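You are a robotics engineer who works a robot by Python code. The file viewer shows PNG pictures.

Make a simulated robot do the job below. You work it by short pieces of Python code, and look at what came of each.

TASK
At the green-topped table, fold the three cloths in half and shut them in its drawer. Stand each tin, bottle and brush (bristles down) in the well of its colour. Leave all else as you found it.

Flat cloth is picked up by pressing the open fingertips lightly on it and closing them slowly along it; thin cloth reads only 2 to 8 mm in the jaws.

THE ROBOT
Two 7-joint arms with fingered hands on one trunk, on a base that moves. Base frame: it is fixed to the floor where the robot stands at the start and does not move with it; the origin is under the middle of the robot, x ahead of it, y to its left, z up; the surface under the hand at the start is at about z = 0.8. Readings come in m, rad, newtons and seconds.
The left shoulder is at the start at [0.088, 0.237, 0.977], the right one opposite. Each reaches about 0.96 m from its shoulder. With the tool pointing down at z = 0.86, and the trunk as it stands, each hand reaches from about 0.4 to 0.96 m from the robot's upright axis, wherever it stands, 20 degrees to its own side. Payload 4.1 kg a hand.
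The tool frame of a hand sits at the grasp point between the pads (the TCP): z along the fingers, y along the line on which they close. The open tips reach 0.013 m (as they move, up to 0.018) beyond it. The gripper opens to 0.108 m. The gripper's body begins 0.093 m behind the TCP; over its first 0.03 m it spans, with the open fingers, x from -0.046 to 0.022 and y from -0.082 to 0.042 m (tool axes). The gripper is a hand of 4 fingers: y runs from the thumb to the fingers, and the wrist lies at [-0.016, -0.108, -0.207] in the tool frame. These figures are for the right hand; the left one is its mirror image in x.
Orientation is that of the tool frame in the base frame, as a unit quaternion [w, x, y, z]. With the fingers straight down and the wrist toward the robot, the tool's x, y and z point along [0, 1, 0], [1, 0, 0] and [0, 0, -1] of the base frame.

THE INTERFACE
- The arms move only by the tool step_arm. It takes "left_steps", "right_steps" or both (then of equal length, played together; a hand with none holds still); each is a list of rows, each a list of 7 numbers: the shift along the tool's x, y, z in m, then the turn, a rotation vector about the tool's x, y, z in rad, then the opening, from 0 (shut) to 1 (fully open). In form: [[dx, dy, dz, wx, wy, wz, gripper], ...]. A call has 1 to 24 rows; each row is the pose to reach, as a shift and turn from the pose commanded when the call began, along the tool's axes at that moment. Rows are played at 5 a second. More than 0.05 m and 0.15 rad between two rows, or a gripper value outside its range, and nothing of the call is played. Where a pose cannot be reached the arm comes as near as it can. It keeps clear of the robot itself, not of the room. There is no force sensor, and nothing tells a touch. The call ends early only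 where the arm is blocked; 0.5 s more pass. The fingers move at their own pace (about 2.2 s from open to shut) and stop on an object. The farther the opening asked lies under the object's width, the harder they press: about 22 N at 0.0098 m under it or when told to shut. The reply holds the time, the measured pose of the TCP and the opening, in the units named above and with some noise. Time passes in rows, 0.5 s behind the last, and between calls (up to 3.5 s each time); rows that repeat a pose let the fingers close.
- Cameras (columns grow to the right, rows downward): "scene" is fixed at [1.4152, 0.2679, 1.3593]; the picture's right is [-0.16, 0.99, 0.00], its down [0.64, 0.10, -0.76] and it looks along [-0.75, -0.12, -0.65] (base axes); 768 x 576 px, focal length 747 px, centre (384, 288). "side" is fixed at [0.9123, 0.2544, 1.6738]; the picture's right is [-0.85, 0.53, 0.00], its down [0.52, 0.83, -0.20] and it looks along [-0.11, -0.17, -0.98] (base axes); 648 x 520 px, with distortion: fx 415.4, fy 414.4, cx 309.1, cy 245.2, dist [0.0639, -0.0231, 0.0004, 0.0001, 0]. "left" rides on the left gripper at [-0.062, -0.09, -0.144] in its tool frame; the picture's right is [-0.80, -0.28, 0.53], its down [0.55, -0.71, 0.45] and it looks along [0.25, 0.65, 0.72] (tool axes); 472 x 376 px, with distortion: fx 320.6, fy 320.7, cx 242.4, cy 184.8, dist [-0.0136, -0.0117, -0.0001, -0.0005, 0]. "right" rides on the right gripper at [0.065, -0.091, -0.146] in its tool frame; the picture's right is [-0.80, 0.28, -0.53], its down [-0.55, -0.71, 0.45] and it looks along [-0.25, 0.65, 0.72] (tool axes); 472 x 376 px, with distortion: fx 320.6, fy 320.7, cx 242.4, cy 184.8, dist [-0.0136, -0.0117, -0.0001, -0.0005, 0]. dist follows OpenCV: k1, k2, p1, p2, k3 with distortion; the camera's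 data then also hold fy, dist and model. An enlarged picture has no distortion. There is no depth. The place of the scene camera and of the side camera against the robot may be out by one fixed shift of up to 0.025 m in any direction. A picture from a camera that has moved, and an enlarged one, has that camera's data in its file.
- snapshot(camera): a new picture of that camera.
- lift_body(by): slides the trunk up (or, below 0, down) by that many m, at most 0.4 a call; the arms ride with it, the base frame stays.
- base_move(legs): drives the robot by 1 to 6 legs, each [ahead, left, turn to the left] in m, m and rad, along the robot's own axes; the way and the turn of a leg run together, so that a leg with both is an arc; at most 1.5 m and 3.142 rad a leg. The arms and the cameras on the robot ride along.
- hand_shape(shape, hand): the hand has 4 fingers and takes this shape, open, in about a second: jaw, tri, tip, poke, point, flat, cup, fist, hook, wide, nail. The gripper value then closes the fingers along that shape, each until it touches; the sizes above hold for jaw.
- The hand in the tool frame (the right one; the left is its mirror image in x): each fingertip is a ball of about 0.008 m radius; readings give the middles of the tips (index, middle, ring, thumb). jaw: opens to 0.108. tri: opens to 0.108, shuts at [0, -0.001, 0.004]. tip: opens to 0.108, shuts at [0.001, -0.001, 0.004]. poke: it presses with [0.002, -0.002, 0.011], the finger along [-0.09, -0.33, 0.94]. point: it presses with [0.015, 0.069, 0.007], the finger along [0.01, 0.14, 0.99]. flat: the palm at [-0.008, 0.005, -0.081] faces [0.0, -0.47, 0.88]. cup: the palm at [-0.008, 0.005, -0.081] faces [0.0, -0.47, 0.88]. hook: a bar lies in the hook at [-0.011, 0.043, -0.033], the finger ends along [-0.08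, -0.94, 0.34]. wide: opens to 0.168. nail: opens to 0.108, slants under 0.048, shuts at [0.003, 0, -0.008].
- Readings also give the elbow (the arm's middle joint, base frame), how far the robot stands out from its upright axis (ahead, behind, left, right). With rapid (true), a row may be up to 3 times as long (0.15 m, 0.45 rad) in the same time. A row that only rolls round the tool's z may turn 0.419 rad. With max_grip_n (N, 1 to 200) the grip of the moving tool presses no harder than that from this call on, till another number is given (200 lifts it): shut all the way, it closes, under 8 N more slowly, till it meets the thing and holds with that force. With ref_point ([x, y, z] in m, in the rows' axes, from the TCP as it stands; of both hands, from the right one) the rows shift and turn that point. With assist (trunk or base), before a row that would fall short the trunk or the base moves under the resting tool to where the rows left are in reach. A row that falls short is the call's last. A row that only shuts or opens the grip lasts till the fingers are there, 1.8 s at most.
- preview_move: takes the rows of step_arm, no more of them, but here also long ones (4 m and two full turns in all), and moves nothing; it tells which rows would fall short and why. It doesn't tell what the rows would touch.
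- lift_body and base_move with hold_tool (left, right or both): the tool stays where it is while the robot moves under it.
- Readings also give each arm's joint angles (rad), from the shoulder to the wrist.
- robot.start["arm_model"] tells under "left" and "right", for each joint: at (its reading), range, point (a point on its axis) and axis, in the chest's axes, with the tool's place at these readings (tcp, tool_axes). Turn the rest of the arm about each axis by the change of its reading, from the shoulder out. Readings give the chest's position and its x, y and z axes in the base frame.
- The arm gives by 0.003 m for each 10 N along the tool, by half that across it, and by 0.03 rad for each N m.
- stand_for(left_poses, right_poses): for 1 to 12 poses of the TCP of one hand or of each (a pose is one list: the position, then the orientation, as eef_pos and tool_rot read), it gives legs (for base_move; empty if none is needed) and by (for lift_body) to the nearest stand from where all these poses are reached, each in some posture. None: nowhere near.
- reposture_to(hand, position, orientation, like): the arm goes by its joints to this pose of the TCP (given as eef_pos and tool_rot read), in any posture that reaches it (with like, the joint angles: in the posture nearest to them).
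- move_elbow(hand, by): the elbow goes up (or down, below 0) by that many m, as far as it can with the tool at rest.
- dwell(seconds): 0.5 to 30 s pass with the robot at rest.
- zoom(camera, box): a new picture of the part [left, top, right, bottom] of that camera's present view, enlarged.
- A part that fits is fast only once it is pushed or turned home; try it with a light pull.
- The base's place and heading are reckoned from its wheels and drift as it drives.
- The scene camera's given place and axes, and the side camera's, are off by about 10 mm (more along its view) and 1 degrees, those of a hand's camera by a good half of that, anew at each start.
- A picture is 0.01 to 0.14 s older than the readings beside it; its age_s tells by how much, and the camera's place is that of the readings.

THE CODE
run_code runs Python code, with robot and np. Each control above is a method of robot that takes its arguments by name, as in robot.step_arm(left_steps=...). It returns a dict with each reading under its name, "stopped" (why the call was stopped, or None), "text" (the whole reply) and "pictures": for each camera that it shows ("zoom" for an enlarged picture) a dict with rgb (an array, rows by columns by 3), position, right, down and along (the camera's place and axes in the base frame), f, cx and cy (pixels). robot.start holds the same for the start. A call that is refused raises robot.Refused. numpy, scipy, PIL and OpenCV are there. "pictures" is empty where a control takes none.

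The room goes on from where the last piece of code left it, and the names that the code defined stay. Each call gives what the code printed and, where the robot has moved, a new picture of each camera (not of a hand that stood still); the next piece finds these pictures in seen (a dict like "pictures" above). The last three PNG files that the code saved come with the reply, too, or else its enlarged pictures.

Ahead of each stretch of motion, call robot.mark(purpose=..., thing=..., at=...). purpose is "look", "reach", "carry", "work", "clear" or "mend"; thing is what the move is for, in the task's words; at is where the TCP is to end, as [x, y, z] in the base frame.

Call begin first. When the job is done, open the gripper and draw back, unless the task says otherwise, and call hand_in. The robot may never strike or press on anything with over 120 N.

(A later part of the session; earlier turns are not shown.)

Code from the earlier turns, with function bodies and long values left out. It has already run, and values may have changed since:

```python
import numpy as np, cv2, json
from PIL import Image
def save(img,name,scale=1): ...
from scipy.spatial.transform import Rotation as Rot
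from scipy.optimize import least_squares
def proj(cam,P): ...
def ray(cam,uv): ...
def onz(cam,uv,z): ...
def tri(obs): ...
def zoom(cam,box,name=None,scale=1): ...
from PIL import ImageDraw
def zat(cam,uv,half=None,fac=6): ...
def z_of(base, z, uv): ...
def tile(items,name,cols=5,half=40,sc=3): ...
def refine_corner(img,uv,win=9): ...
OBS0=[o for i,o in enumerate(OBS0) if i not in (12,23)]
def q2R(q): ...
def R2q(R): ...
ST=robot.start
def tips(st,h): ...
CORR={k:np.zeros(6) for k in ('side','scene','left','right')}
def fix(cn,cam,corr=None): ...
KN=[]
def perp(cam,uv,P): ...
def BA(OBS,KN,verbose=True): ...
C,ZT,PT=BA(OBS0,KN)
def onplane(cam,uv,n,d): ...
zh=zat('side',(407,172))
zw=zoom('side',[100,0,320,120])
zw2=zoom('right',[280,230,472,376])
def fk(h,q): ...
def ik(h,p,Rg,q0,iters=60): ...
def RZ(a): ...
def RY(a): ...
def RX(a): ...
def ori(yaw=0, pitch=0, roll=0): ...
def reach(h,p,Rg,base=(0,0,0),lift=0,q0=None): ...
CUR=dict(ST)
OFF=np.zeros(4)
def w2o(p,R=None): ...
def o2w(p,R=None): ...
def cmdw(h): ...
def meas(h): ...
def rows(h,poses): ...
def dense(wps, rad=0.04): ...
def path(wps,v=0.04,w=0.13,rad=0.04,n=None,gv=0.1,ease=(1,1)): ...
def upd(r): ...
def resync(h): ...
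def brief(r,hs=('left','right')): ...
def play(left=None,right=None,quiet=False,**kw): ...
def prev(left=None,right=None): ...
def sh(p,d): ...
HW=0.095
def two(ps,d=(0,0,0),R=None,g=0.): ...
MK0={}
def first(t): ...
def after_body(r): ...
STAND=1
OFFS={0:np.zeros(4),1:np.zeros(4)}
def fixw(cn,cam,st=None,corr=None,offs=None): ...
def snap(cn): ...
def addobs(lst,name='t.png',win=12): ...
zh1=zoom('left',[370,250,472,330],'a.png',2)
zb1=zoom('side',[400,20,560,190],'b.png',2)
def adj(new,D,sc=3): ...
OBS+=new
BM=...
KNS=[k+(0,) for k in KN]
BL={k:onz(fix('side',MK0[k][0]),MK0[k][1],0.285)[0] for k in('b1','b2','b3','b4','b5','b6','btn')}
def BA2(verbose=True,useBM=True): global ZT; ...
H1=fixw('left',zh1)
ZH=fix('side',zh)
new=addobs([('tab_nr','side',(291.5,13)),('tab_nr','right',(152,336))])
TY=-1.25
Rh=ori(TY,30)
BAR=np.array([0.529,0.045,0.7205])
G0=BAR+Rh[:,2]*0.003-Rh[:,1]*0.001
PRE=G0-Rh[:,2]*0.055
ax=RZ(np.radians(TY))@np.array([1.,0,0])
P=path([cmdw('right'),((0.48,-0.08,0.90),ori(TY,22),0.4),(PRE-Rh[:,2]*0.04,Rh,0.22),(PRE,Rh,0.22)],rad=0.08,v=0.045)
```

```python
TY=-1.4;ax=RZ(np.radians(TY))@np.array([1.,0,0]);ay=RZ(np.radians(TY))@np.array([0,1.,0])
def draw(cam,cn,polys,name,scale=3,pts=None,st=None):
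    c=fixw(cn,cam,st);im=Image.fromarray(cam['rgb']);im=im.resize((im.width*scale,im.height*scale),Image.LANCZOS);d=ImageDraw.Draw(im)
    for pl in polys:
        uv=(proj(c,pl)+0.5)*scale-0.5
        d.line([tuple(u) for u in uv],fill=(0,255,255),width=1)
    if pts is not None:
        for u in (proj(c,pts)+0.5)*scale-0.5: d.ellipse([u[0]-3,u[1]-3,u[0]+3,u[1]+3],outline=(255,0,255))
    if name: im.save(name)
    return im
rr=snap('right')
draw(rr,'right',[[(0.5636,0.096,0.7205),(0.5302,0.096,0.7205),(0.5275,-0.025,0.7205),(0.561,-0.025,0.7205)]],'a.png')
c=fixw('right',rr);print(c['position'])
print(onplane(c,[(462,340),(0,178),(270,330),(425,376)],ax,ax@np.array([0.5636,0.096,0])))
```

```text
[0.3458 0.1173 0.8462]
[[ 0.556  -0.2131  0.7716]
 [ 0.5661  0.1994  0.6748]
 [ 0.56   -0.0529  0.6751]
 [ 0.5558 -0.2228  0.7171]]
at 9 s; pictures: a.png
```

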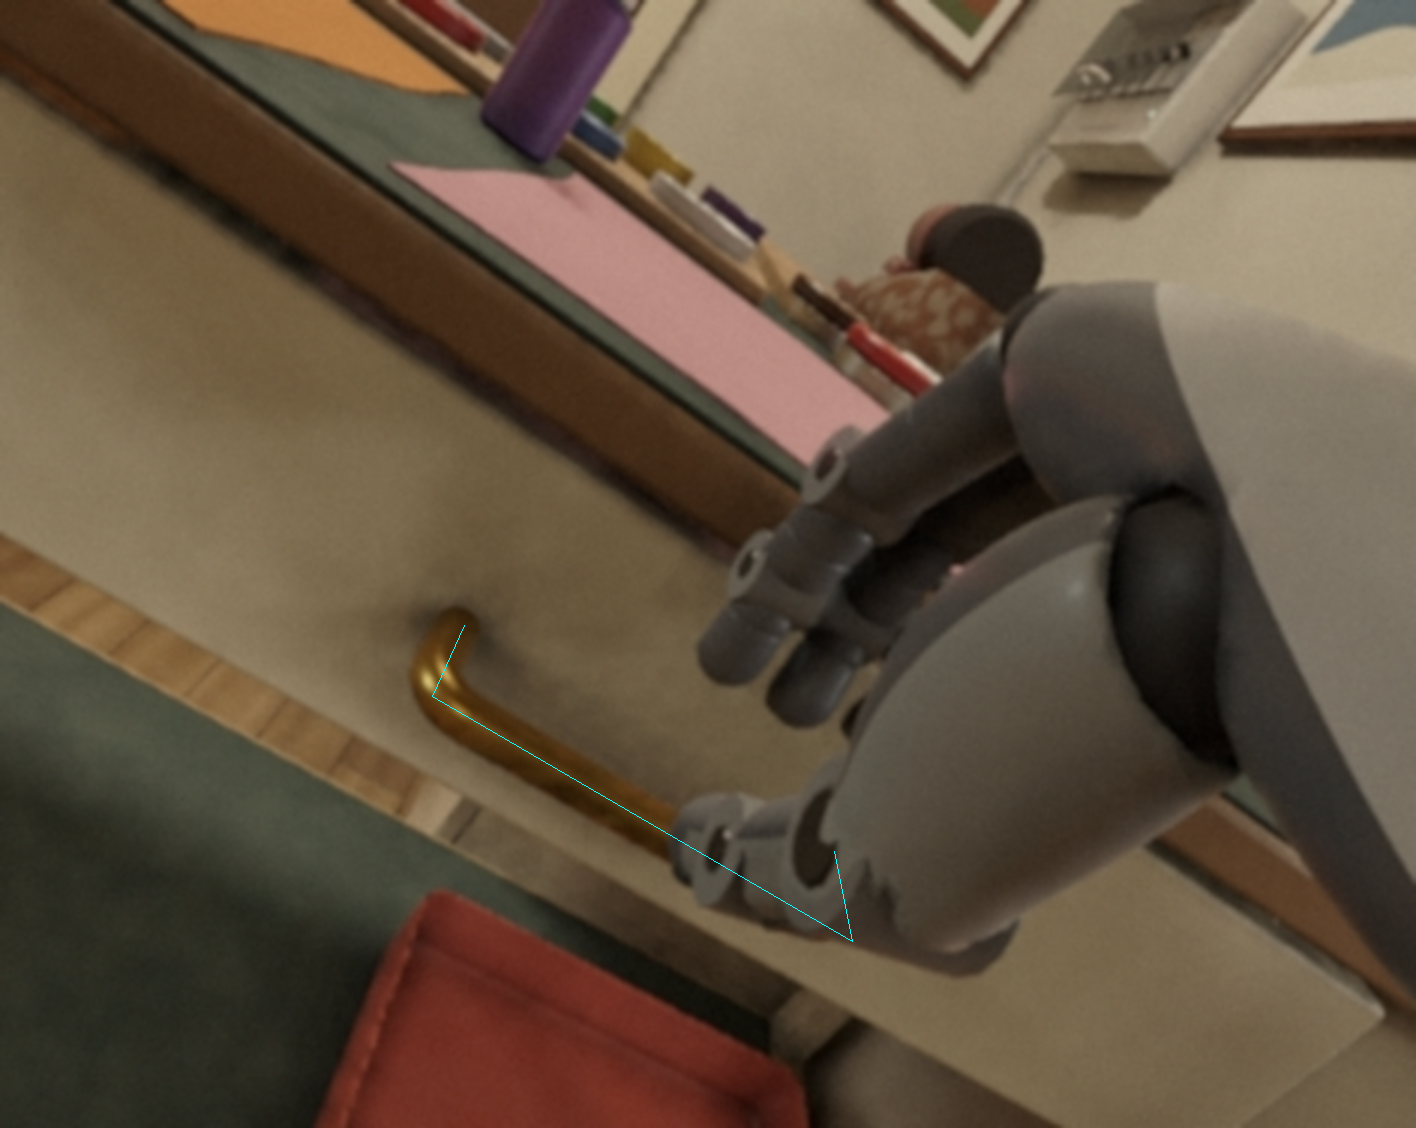

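```python
Rh=ori(TY,30);BAR=np.array([0.529,0.045,0.7212]);G0=BAR+Rh[:,2]*0.003-Rh[:,1]*0.001
P=path([cmdw('right'),(G0,Rh,0.22)],v=0.02,ease=(0,1))+[(G0,Rh,0.0)]
r=play(right=P);print(CUR['right_fingertips'])
if not r['stopped'] and CUR['right_width']>0.004:
    robot.mark(purpose='work',thing='drawer',at=(G0-ax*0.2).tolist())
    P=path([cmdw('right'),(G0-ax*0.2,Rh,0.0)],v=0.022)
    r=play(right=P);print(CUR['right_fingertips'])
```

```text
t 12.4 stopped None base [-0.0907, -0.1188, 0.001] chest z 1.138
  right [0.5291 0.0443 0.7188] err [-0.0006 -0.0007  0.0007] rot err [-0.002 -0.001  0.001] w 0.0077 elbow [0.353, -0.219, 1.069] q [1.466, -0.031, -1.826, 1.333, -2.812, 1.491, -1.023]
[[0.009, 0.0128, 0.0033], [-0.0102, 0.0139, 0.0037], [-0.0272, 0.0134, 0.0003], [0.001, -0.0093, 0.0024]]
t 15.1 stopped None base [-0.0908, -0.1188, 0.001] chest z 1.1387
  right [0.3303 0.05   0.7191] err [0.0006 0.0001 0.001 ] rot err [-0.001 -0.003  0.003] w 0.0077 elbow [0.318, -0.179, 1.021] q [1.354, -0.187, -1.82, 1.686, -2.859, 2.007, -0.908]
[[0.0104, 0.0142, 0.0036], [-0.0102, 0.0139, 0.0037], [-0.0272, 0.0134, 0.0003], [0.001, -0.0093, 0.0024]]
at 15 s; pictures: scene, right, side
```

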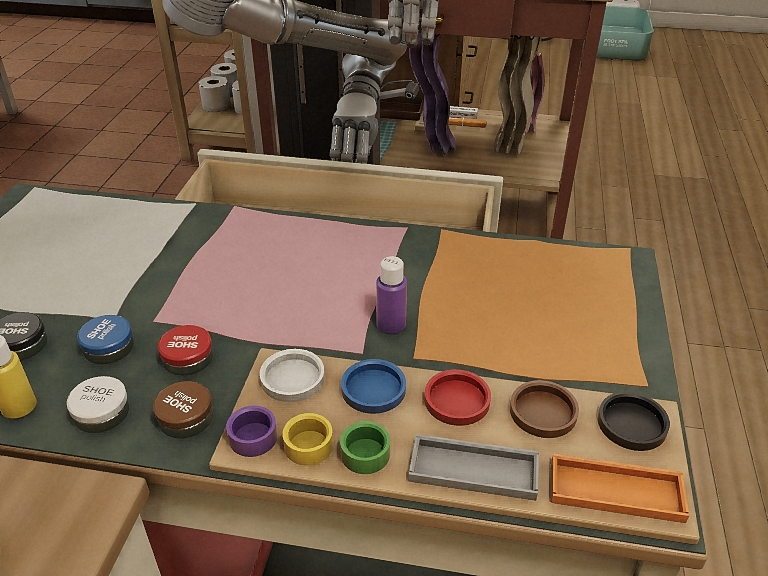

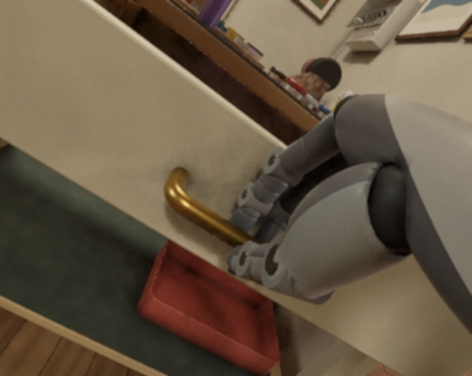

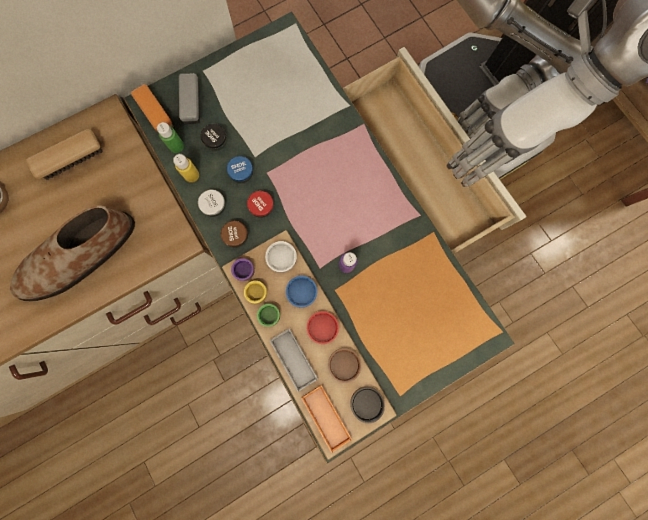

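```python
zd1=zoom('side',[335,35,535,260],'a.png',2)
zd2=zoom('scene',[170,130,520,250],'b.png',2)
ll=snap('left');save(ll['rgb'],'c.png',3)
```

```text
at 15 s; pictures: a.png, b.png, c.png
```

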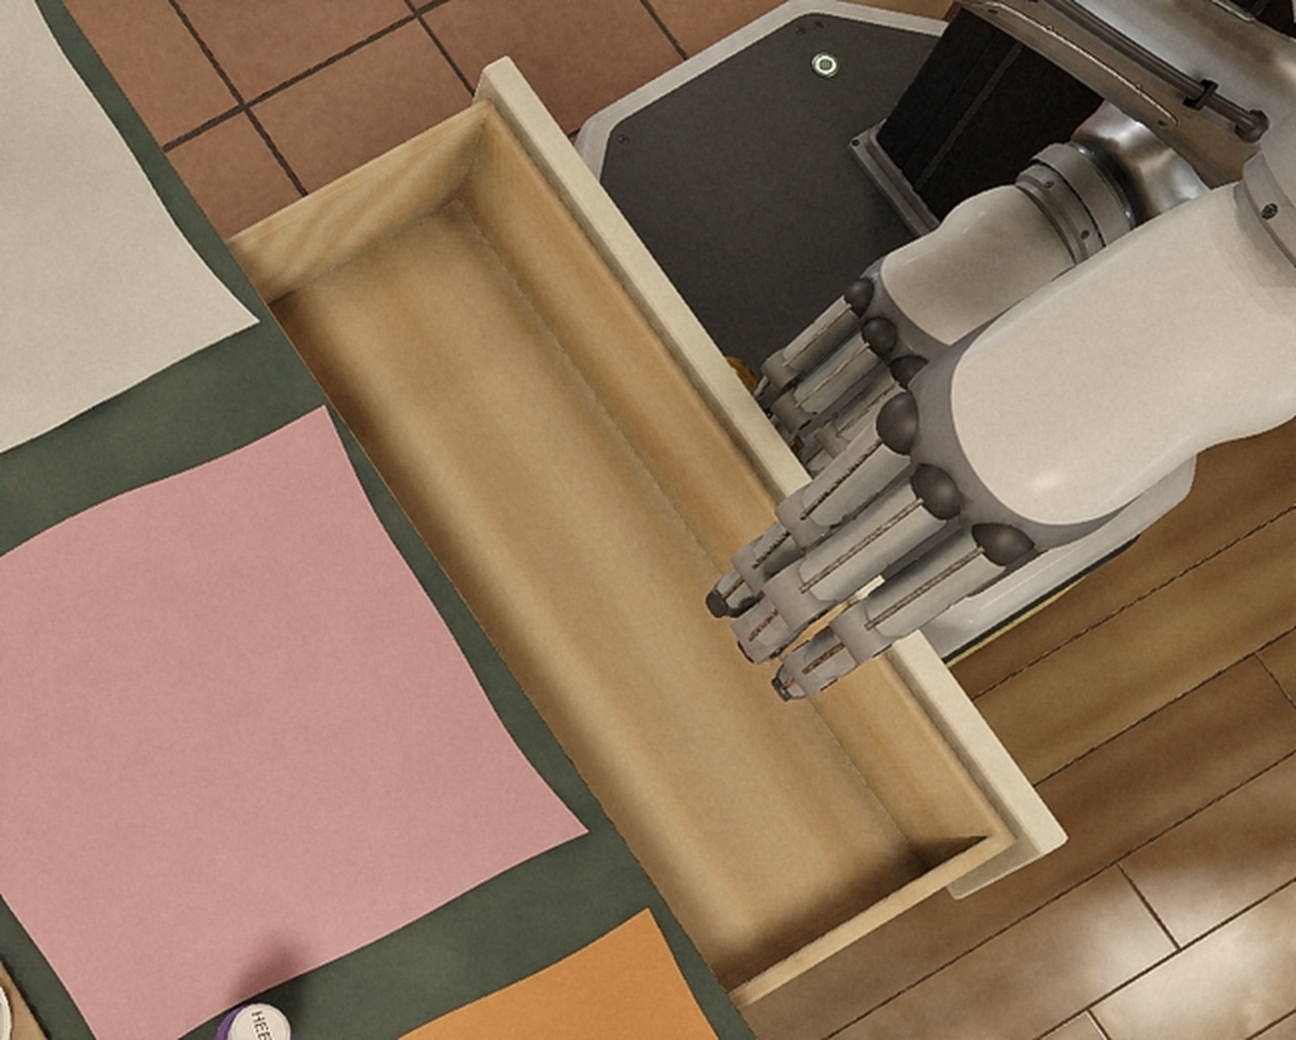

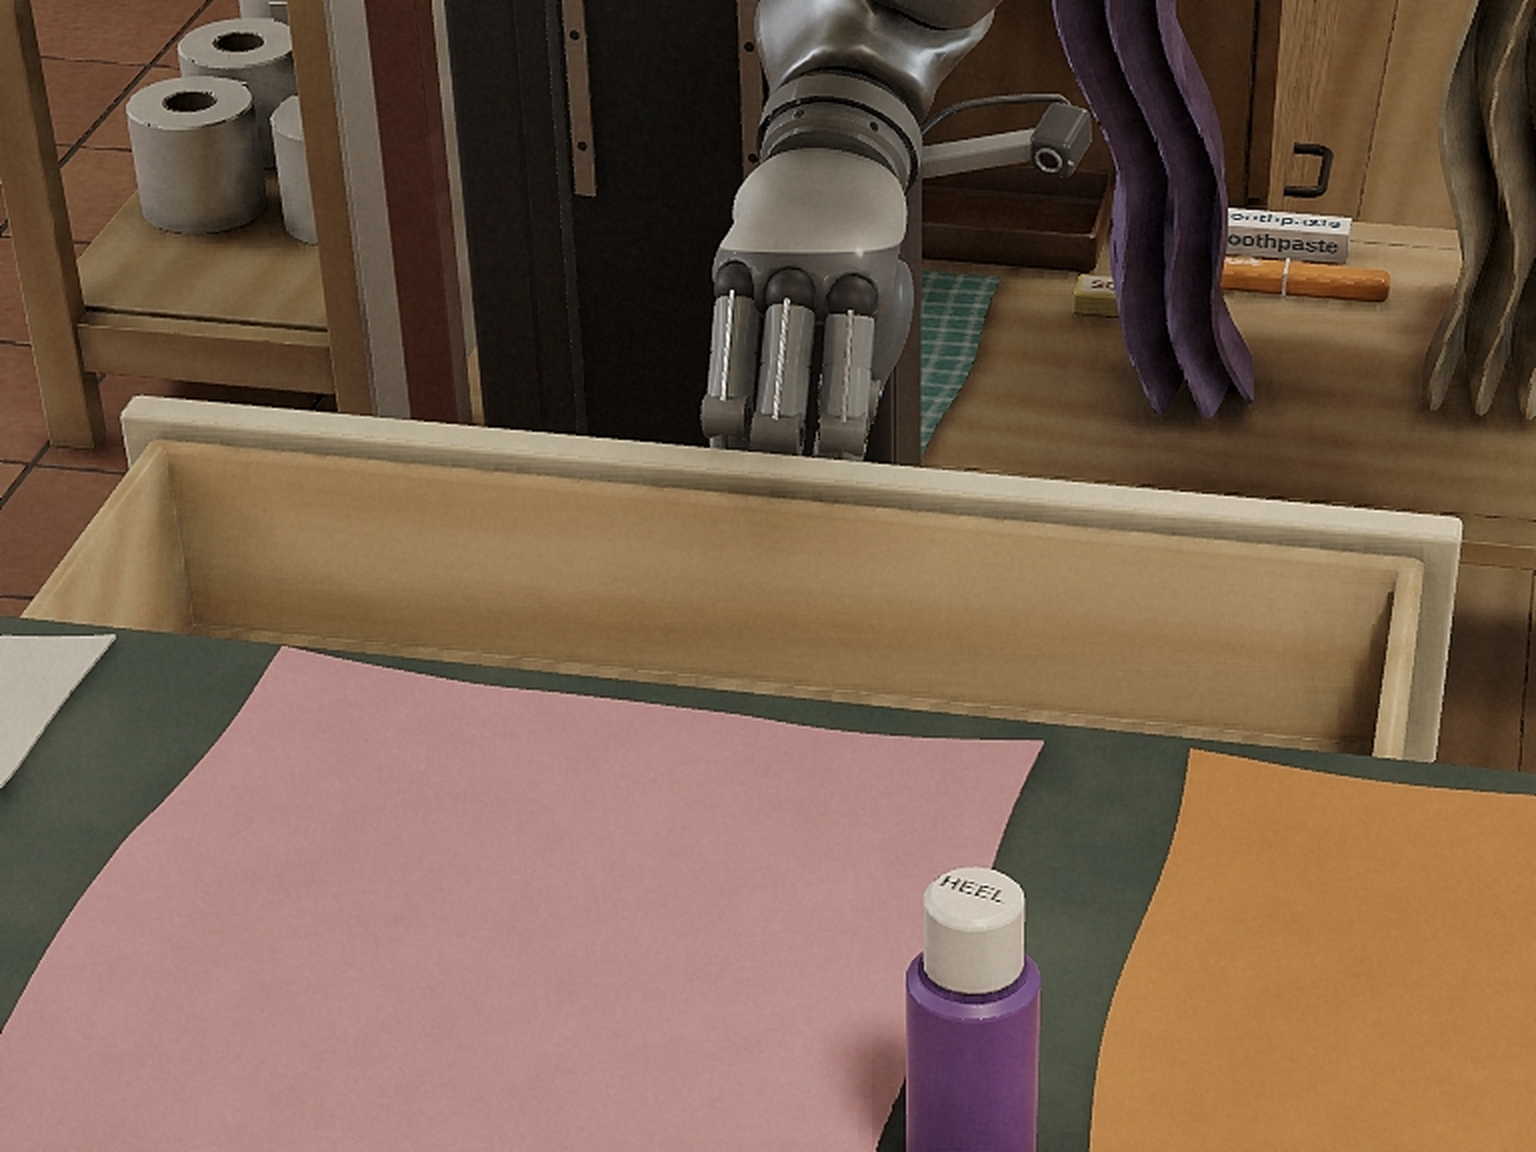

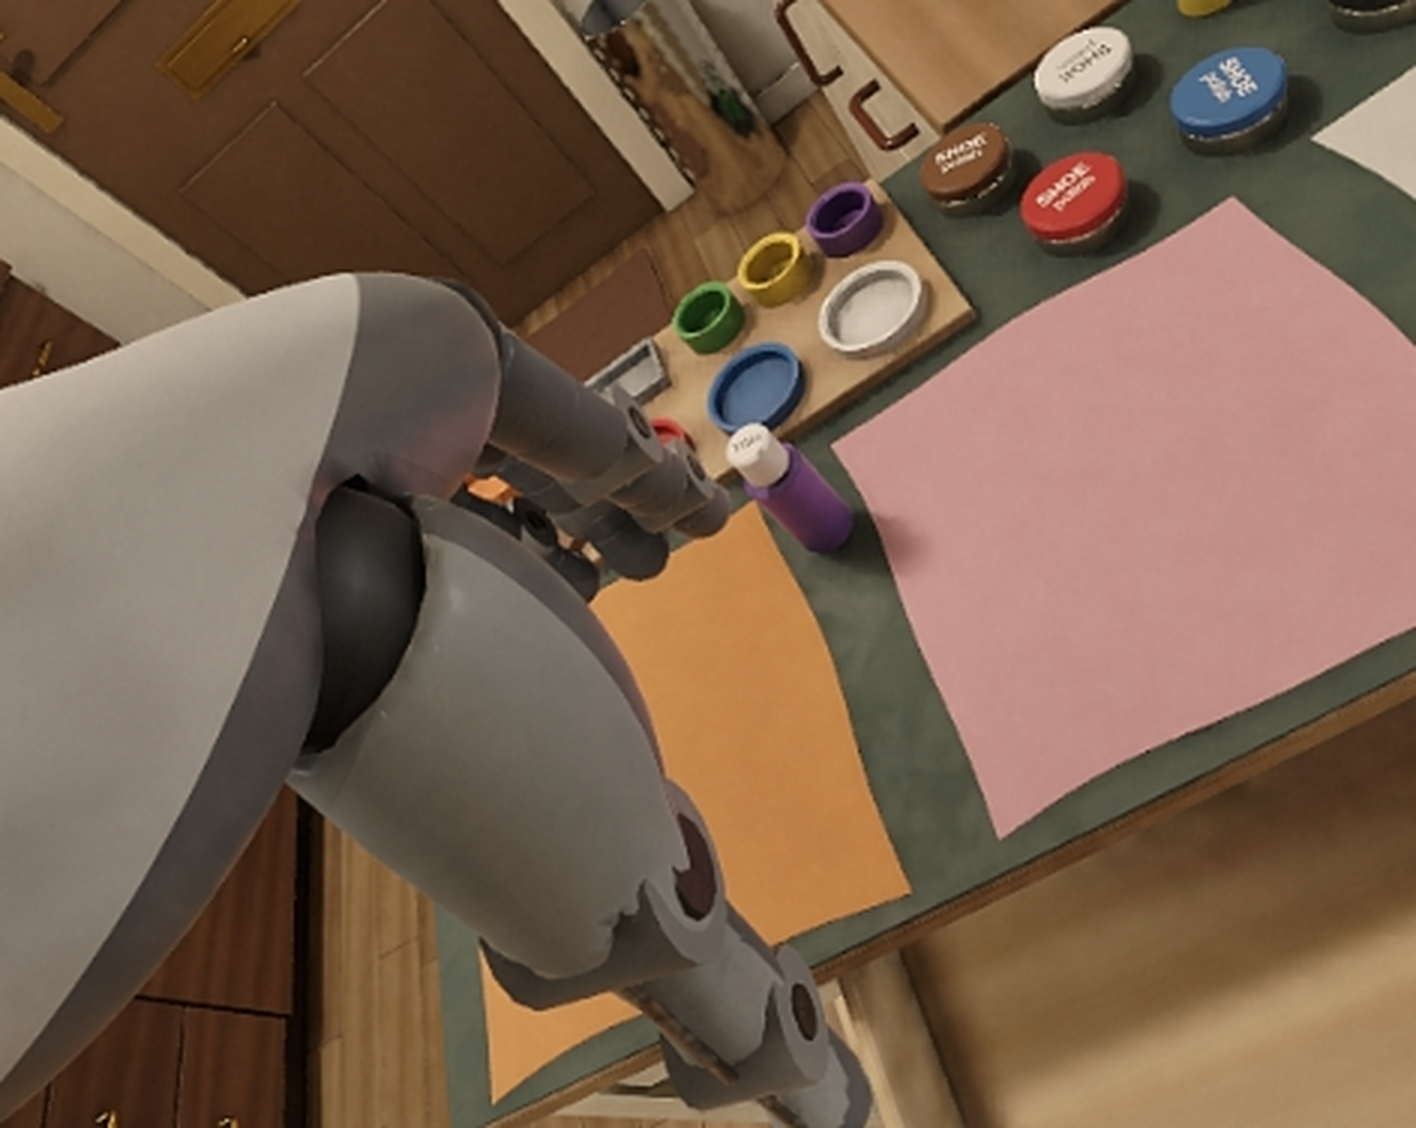

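```python
A=fix('side',zd1);B=fix('scene',zd2)
for k,(a,b) in {'floorR':((459,200),(192,625)),'topR':((490,113),(168,455)),'topL':((986,836),(1393,570)),'frontTopL':((1066,840),(1460,521)),'frontTopR':((507,57),(133,397))}.items():
    print(k,tri([(A,np.array(a)/2),(B,np.array(b)/2)]))
print('floorL',onz(A,np.array([(925,872),(459,200),(690,520),(272,305)])/2,0.683))
print('scene floor line',onz(B,np.array([(192,625),(750,680),(1340,740)])/2,0.683))
print(onz(fixw('left',ll),np.array([(900,950),(975,1125)])/3,0.683))
for pe,dd in((20,0.27),(15,0.28),(12,0.29),(10,0.30)):
    Re=ori(TY,pe);Ge=BAR+Re[:,2]*0.003-Re[:,1]*0.001-ax*dd
    P=path([cmdw('right'),(Ge,Re,0.0)],v=0.02)
    P2=path([(Ge,Re,0.22),(Ge-Re[:,2]*0.04,Re,0.22),(Ge+(0.0,0,0.10),ori(TY,5),0.3),((0.42,-0.1,0.88),ori(0,0),0.4)])
    print(pe,dd,len(P),first(prev(right=P+P2)))
```

```text
floorR (array([ 0.3827, -0.1907,  0.6858]), [0.0006543046055702241, 0.0006543046055702221])
topR (array([ 0.3777, -0.1922,  0.7583]), [0.00030452569144111524, 0.000304525691441031])
topL (array([0.4008, 0.2697, 0.7658]), [0.00029594852238077517, 0.00029594852238072893])
frontTopL (array([0.3717, 0.2919, 0.7709]), [0.0003396003911730709, 0.0003396003911728935])
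frontTopR (array([ 0.3582, -0.2101,  0.7707]), [0.0005374017023304667, 0.0005374017023304926])
floorL [[ 0.3945  0.2706  0.683 ]
 [ 0.3811 -0.1913  0.683 ]
 [ 0.3835  0.0399  0.683 ]
 [ 0.5085 -0.1929  0.683 ]]
scene floor line [[ 0.3783 -0.1933  0.683 ]
 [ 0.3824  0.0306  0.683 ]
 [ 0.3878  0.2564  0.683 ]]
[[0.5928 0.2657 0.683 ]
 [0.5018 0.2638 0.683 ]]
20 0.27 6 right hand would fall short: row 8, 9, 10, 11 (row 8: the arm would meet the robot's body; short by 0.006 m and 0.0 rad; another posture of the arm reaches the last pose; with assist the robot looks for a place from which the rows are in reach)
15 0.28 6 right hand would fall short: row 8, 9, 10, 11, 12 (row 8: the arm would meet the robot's body; short by 0.011 m and 0.0 rad; another posture of the arm reaches the last pose; with assist the robot looks for a place from which the rows are in reach)
12 0.29 7 right hand would fall short: row 9, 10, 11, 12, 13 (row 9: the arm would meet the robot's body; short by 0.019 m and 0.0 rad; another posture of the arm reaches the last pose; with assist the robot looks for a place from which the rows are in reach)
10 0.3 7 right hand would fall short: row 9, 10, 11, 12, 13, 14 (row 9: the arm would meet the robot's body; short by 0.028 m and 0.0 rad; another posture of the arm reaches the last pose; with assist the robot looks for a place from which the rows are in reach)
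at 15 s; pictures: scene, side
```

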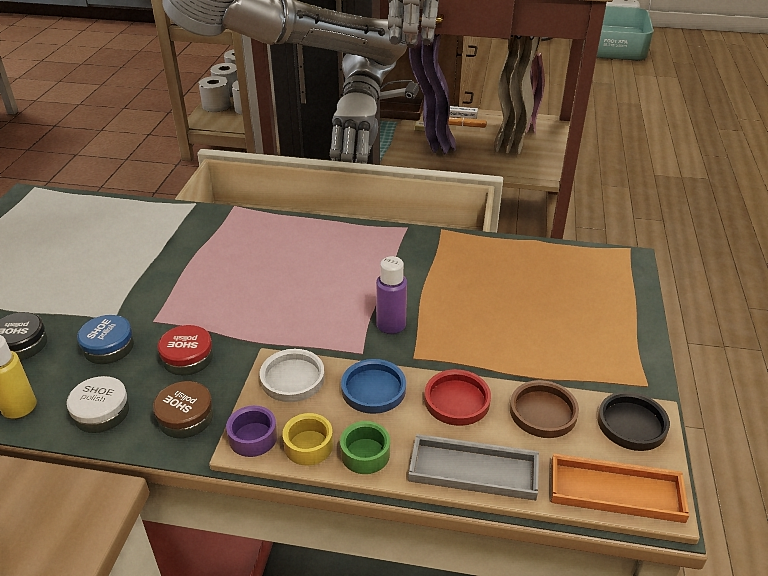

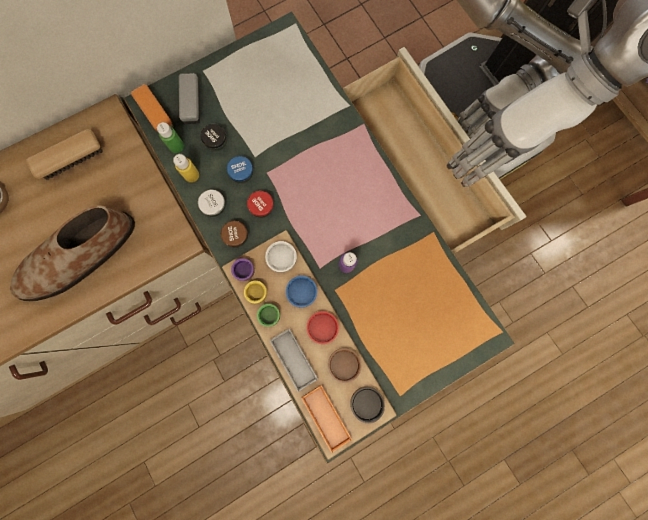

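```python
for pe,dd in((15,0.26),(10,0.27),(5,0.28),(0,0.28)):
    Re=ori(TY,pe);Ge=BAR+Re[:,2]*0.003-Re[:,1]*0.001-ax*dd
    P=path([cmdw('right'),(Ge,Re,0.0)],v=0.02)
    P2=path([(Ge,Re,0.22),(Ge+(-0.001,0,0.025),Re,0.22),(Ge+(0.008,-0.005,0.09),ori(TY+8,pe-10),0.3),((0.42,-0.1,0.87),ori(0,0),0.4)],rad=0.02)
    print(pe,dd,len(P),first(prev(right=P+P2)))
```

```text
15 0.26 5 every row is in reach
10 0.27 6 every row is in reach
5 0.28 6 every row is in reach
0 0.28 6 every row is in reach
at 15 s; pictures: scene, side
```

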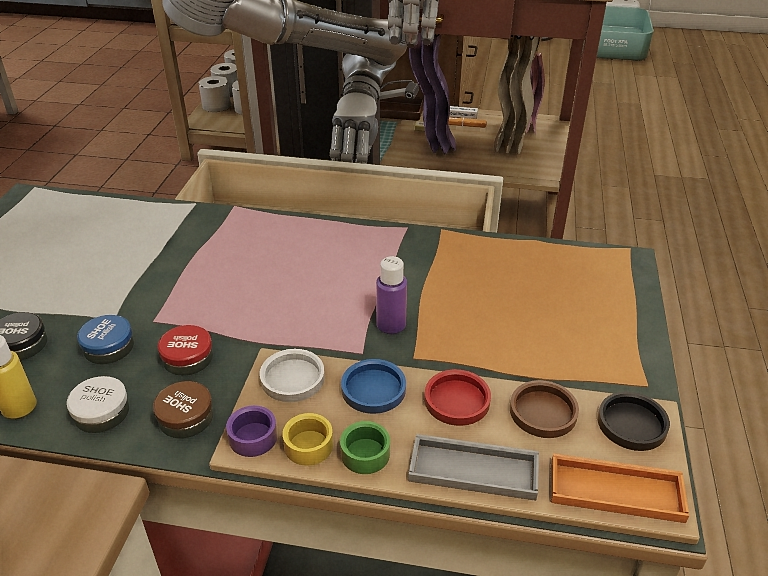

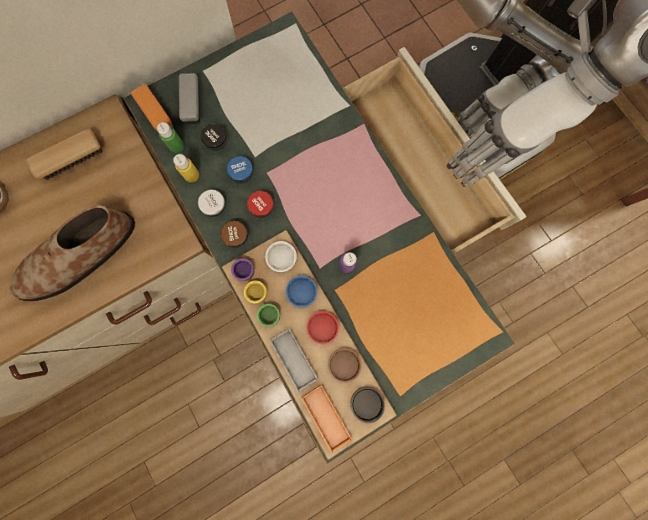

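```python
ok=None
for pe,dd in((20,0.265),(20,0.26),(18,0.26),(20,0.255),(18,0.255)):
    Re=ori(TY,pe);Ge=BAR+Re[:,2]*0.003-Re[:,1]*0.001-ax*dd
    P=path([cmdw('right'),(Ge,Re,0.0)],v=0.016)
    P2=path([(Ge-Re[:,1]*0.002,Re,0.2),(Ge+(-0.007,0,0.025),ori(TY,pe-3),0.2),(Ge+(-0.002,-0.005,0.09),ori(TY+10,0),0.3),((0.42,-0.1,0.87),ori(0,0),0.4)],rad=0.02)
    t=first(prev(right=P+P2));print(pe,dd,len(P),t)
    if t.startswith('every'): ok=(pe,dd);break
if ok:
    robot.mark(purpose='work',thing='drawer',at=Ge.tolist())
    r=play(right=P);print(CUR['right_fingertips'])
```

```text
20 0.265 6 every row is in reach
t 16.8 stopped None base [-0.0908, -0.1188, 0.001] chest z 1.1379
  right [0.2653 0.0514 0.7221] err [ 0.0011 -0.0001  0.0041] rot err [-0.    -0.025 -0.005] w 0.0067 elbow [0.309, -0.164, 1.02] q [1.358, -0.23, -1.773, 1.758, -2.707, 2.035, -0.846]
[[0.0102, 0.016, 0.0046], [-0.0087, 0.0166, 0.006], [-0.0272, 0.0134, 0.0003], [0.0021, -0.0035, 0.002]]
at 17 s; pictures: scene, right, side
```

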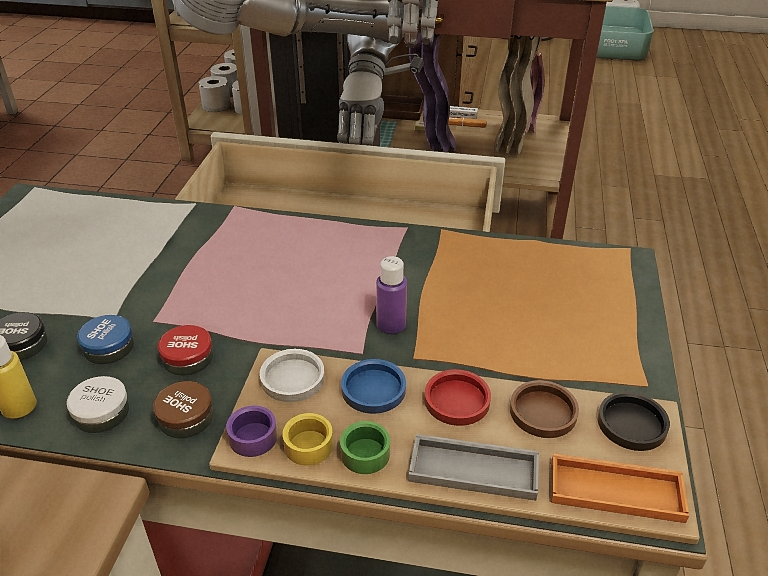

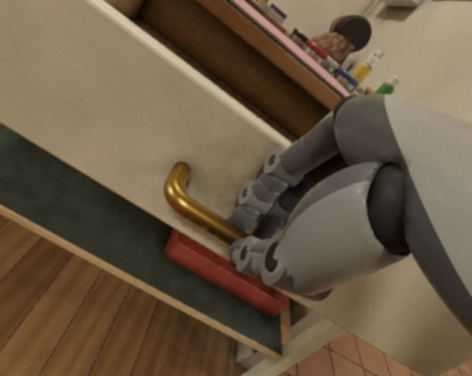

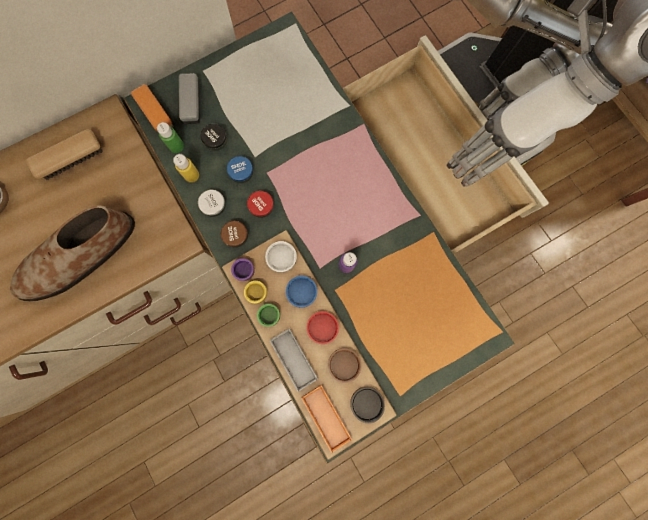

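```python
# wall end
a=fix('side',zw);b=fixw('right',zw2,0)
def vline(cam,uvs):
    D=ray(cam,uvs);d=(D[:,:2]/np.linalg.norm(D[:,:2],axis=1,keepdims=True));print(np.degrees(np.arctan2(d[:,1],d[:,0])));return cam['position'][:2],d.mean(0)
p1,d1=vline(a,np.array([(700,0),(800,395)])/2);p2,d2=vline(b,np.array([(300,477),(778,396)])/2)
t=np.linalg.solve(np.stack([d1,-d2],1),p2-p1);WALL=p1+d1*t[0];print('wall end',WALL)
def cloth(n):
    c={k:PT[n+'_'+k] for k in('nl','nr','fl','fr')}
    ctr=np.mean(list(c.values()),0);d=(c['nl']+c['fl']-c['nr']-c['fr'])[:2]
    return ctr,np.degrees(np.arctan2(-d[0],d[1]))
for n in('wh','pk','or'):print(n,cloth(n))
def pair(c,yaw,g,pitch=0,hw=None):
    u=RZ(np.radians(yaw))@np.array([0,1.,0])*(hw or HW);R=ori(yaw,pitch)
    return (np.array(c)+u,R,g),(np.array(c)-u,R,g)
ctr,yw=cloth('wh');hl,hr=pair((ctr[0],ctr[1],0.835),yw,0.5)
Ge=cmdw('right')[0];Re=cmdw('right')[1];Gr=Ge+ax*0.004
REL=[(Gr,Re,0.1),(Gr,Re,0.2)]
PR=REL+path([(Gr,Re,0.2),(Gr+(-0.008,0,0.025),ori(TY,17),0.2),(Gr+(-0.004,-0.005,0.09),ori(TY+10,0),0.3),((0.42,-0.13,0.875),ori(0,0),0.45),(hr[0]+(-0.04,0.02,0.04),hr[1],0.5),hr],rad=[0.02,0.03,0.08,0.04],v=[0.018,0.03,0.045,0.045,0.025],ease=(0,1))
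PL=path([cmdw('left'),(hl[0]+(-0.03,0.06,0.07),hl[1],0.5),hl],rad=0.06,v=0.04)
PL=[cmdw('left')]*(len(PR)-len(PL))+PL
print(len(PR),len(PL),first(prev(left=PL[:24],right=PR[:24])))
```

```text
[-107.3565 -107.3214]
[-59.8786 -59.938 ]
wall end [ 0.6985 -0.4442]
wh (array([ 0.6903, -0.2653,  0.8026]), np.float64(-1.2623215539905603))
pk (array([0.6975, 0.0343, 0.8025]), np.float64(-3.366430195019361))
or (array([0.7047, 0.3337, 0.8025]), np.float64(-0.8477622803592125))
22 22 every row is in reach
at 17 s; pictures: scene, side
```

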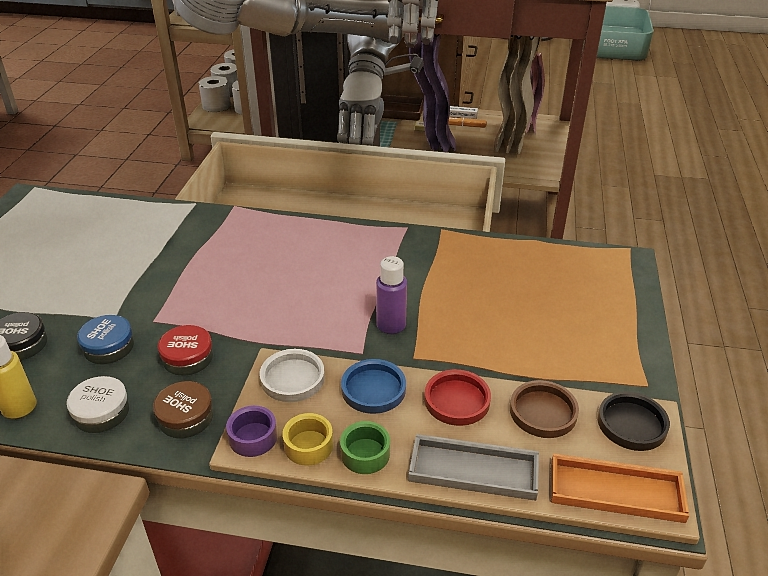

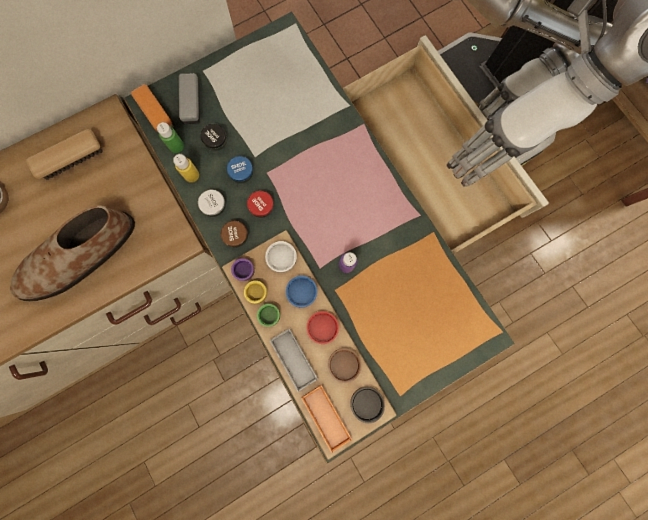

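```python
robot.mark(purpose='reach',thing='white cloth',at=[float(ctr[0]),float(ctr[1]),0.813])
r=play(left=PL,right=PR);print(CUR['left_fingertips'],CUR['right_fingertips'])
print(o2w(tips(CUR,'left')[0]),[o2w(t)[2].round(4) for t in tips(CUR,'left')],[o2w(t)[2].round(4) for t in tips(CUR,'right')])
```

```text
t 23.0 stopped None base [-0.0908, -0.1188, 0.001] chest z 1.1375
  left [ 0.6919 -0.1705  0.8367] err [-0.0004 -0.0002  0.0017] rot err [-0.    -0.003  0.001] w 0.0534 elbow [0.36, 0.112, 1.012] q [1.182, 0.253, -1.082, 1.239, 0.553, -1.325, 1.171]
  right [ 0.6871 -0.36    0.8361] err [-0.001   0.0002  0.0011] rot err [-0.001 -0.004  0.003] w 0.0531 elbow [0.325, -0.564, 1.157] q [1.377, 0.937, -1.494, 1.257, -1.946, 0.81, -2.302]
[[-0.0085, 0.0352, 0.004], [0.01, 0.0346, 0.0041], [0.0271, 0.0359, 0.0004], [0.0035, -0.0357, 0.0032]] [[0.0095, 0.0343, 0.0036], [-0.0086, 0.0351, 0.0034], [-0.0281, 0.0349, -0.0001], [-0.0031, -0.0348, 0.0028]]
[ 0.7269 -0.1797  0.8328] [np.float64(0.8328), np.float64(0.8327), np.float64(0.8364), np.float64(0.8334)] [np.float64(0.8326), np.float64(0.8329), np.float64(0.8364), np.float64(0.8332)]
at 23 s; pictures: scene, right, left, side
```

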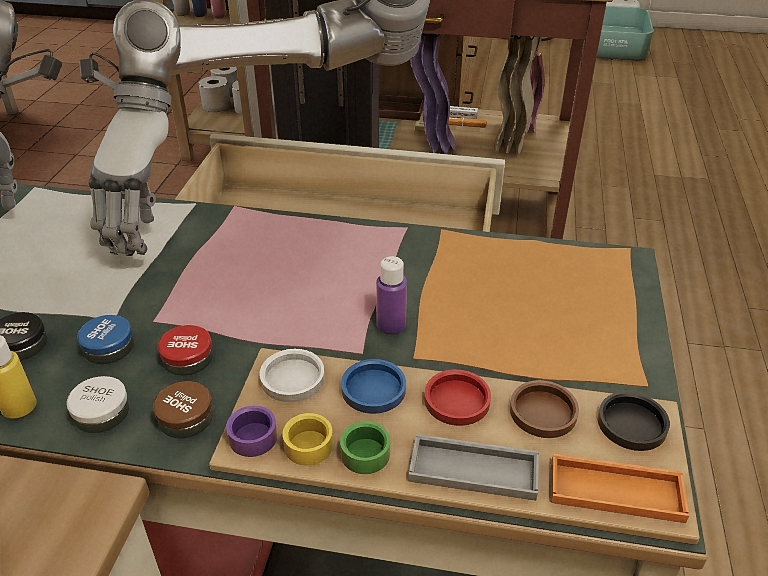

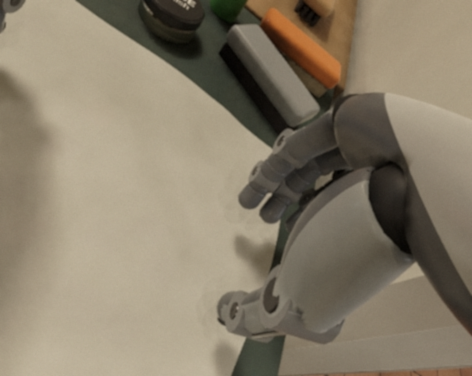

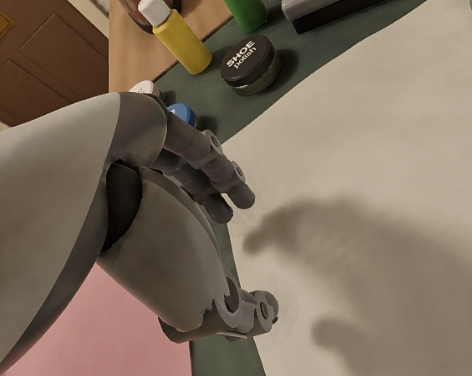

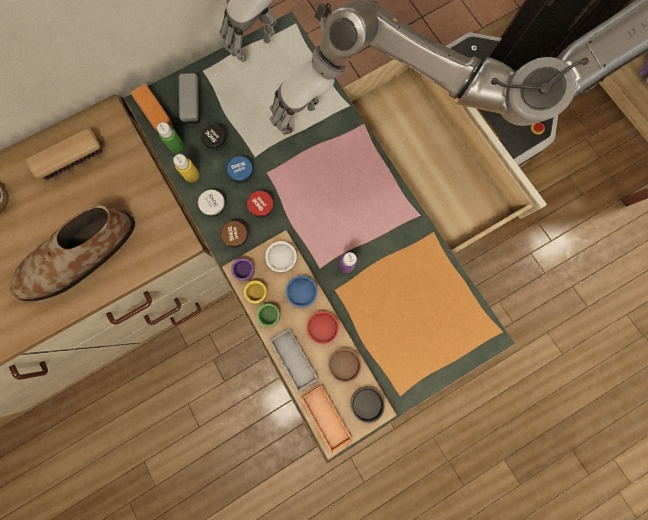

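```python
def pairs(seq,hw=None):
    L=[];Rr=[]
    for c,yaw,g,pitch in seq:
        a,b=pair(c,yaw,g,pitch,hw);L.append(a);Rr.append(b)
    return dict(left=L,right=Rr)
def tz():
    for h in('left','right'): print(h,'tips z',[float(o2w(t)[2].round(4)) for t in tips(CUR,h)],CUR[h+'_fingertips'])
ZP=0.811
r=play(**pairs([((ctr[0],ctr[1],z),yw,0.5,0) for z in(0.826,0.818,0.8135,ZP)]));tz()
```

```text
t 24.3 stopped None base [-0.0908, -0.1188, 0.001] chest z 1.1376
  left [ 0.692  -0.1706  0.8134] err [-0.0003 -0.0003  0.0024] rot err [-0.    -0.003  0.001] w 0.0538 elbow [0.355, 0.108, 1.001] q [1.155, 0.236, -1.098, 1.204, 0.527, -1.285, 1.175]
  right [ 0.6874 -0.3604  0.813 ] err [-0.0007 -0.0002  0.002 ] rot err [-0.    -0.006  0.003] w 0.0538 elbow [0.327, -0.56, 1.144] q [1.347, 0.915, -1.501, 1.232, -1.972, 0.78, -2.288]
left tips z [0.8095, 0.8094, 0.8131, 0.8101] [[-0.0085, 0.0352, 0.004], [0.01, 0.0346, 0.0041], [0.0271, 0.0359, 0.0004], [0.0035, -0.0357, 0.0032]]
right tips z [0.8096, 0.8098, 0.8133, 0.81] [[0.0095, 0.0343, 0.0036], [-0.0086, 0.0351, 0.0034], [-0.0281, 0.0349, -0.0001], [-0.0031, -0.0348, 0.0028]]
at 24 s; pictures: scene, right, left, side
```

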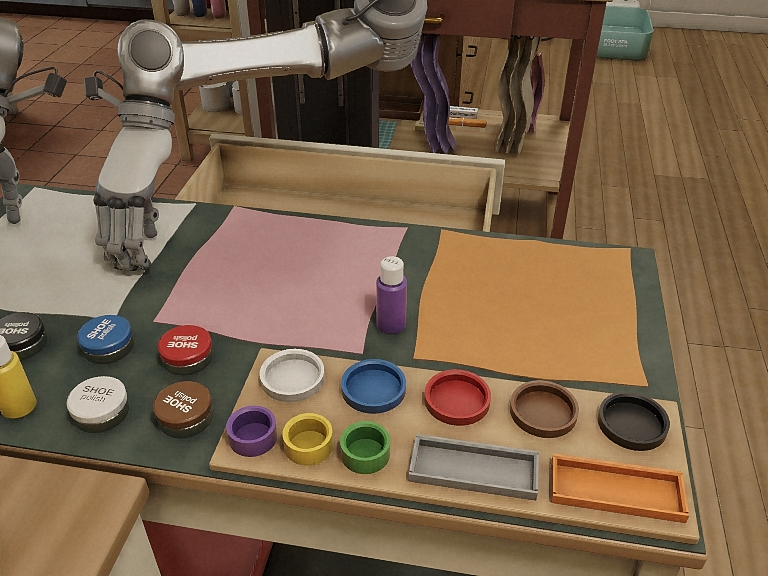

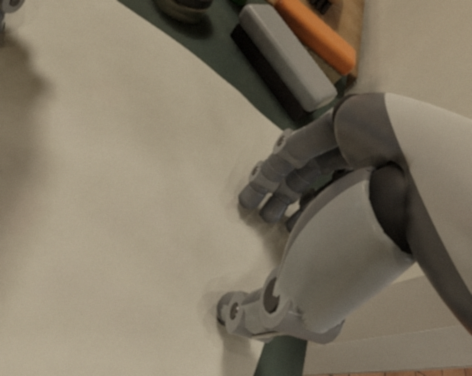

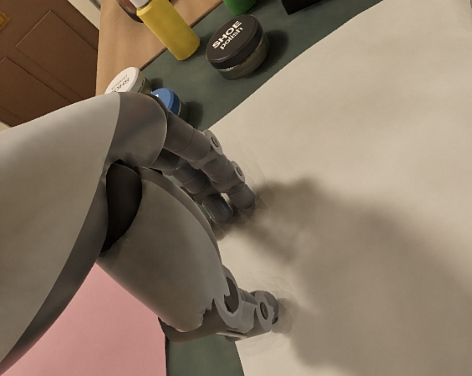

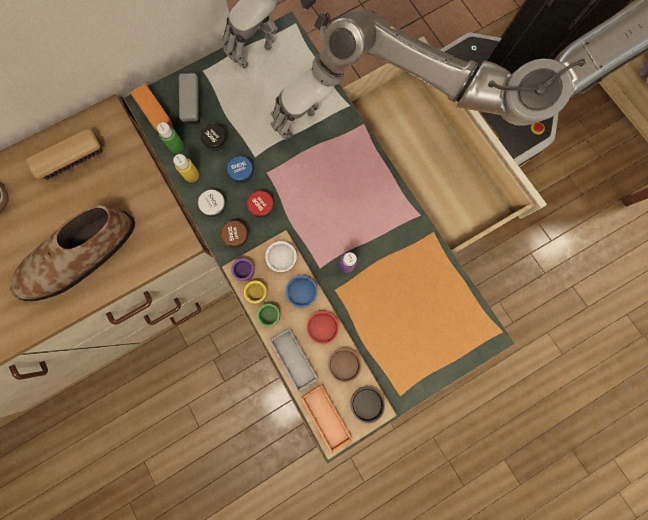

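```python
ZP=0.8097
robot.mark(purpose='work',thing='white cloth',at=[float(ctr[0]),float(ctr[1]),ZP])
r=play(**pairs([((ctr[0],ctr[1],ZP),yw,g,0) for g in(0.5,0.44,0.38,0.32,0.26,0.2,0.14,0.08,0.03,0.0)]));tz()
zoom('scene',[0,150,220,320],'a.png',1.5);zoom('side',[195,10,365,170],'b.png',1.5)
```

```text
t 28.7 stopped None base [-0.0908, -0.1188, 0.001] chest z 1.1376
  left [ 0.691  -0.1706  0.8134] err [-0.0013 -0.0003  0.0037] rot err [-0.001 -0.004  0.   ] w 0.0 elbow [0.355, 0.108, 1.0] q [1.154, 0.236, -1.098, 1.203, 0.529, -1.281, 1.173]
  right [ 0.6868 -0.3605  0.8133] err [-0.0013 -0.0003  0.0036] rot err [-0.003  0.     0.003] w 0.0 elbow [0.328, -0.559, 1.143] q [1.347, 0.911, -1.501, 1.222, -1.96, 0.784, -2.302]
left tips z [0.8087, 0.8118, 0.8138, 0.8099] [[-0.0086, 0.0043, 0.0047], [0.0098, 0.0004, 0.0016], [0.0268, 0.0003, -0.0004], [-0.0019, -0.0019, 0.0035]]
right tips z [0.8078, 0.8089, 0.8138, 0.8091] [[0.0095, 0.0044, 0.0055], [-0.0103, 0.0022, 0.0044], [-0.0266, 0.0002, -0.0004], [0.0019, -0.0024, 0.0042]]
at 30 s; pictures: scene, right, left, side, a.png, b.png
```

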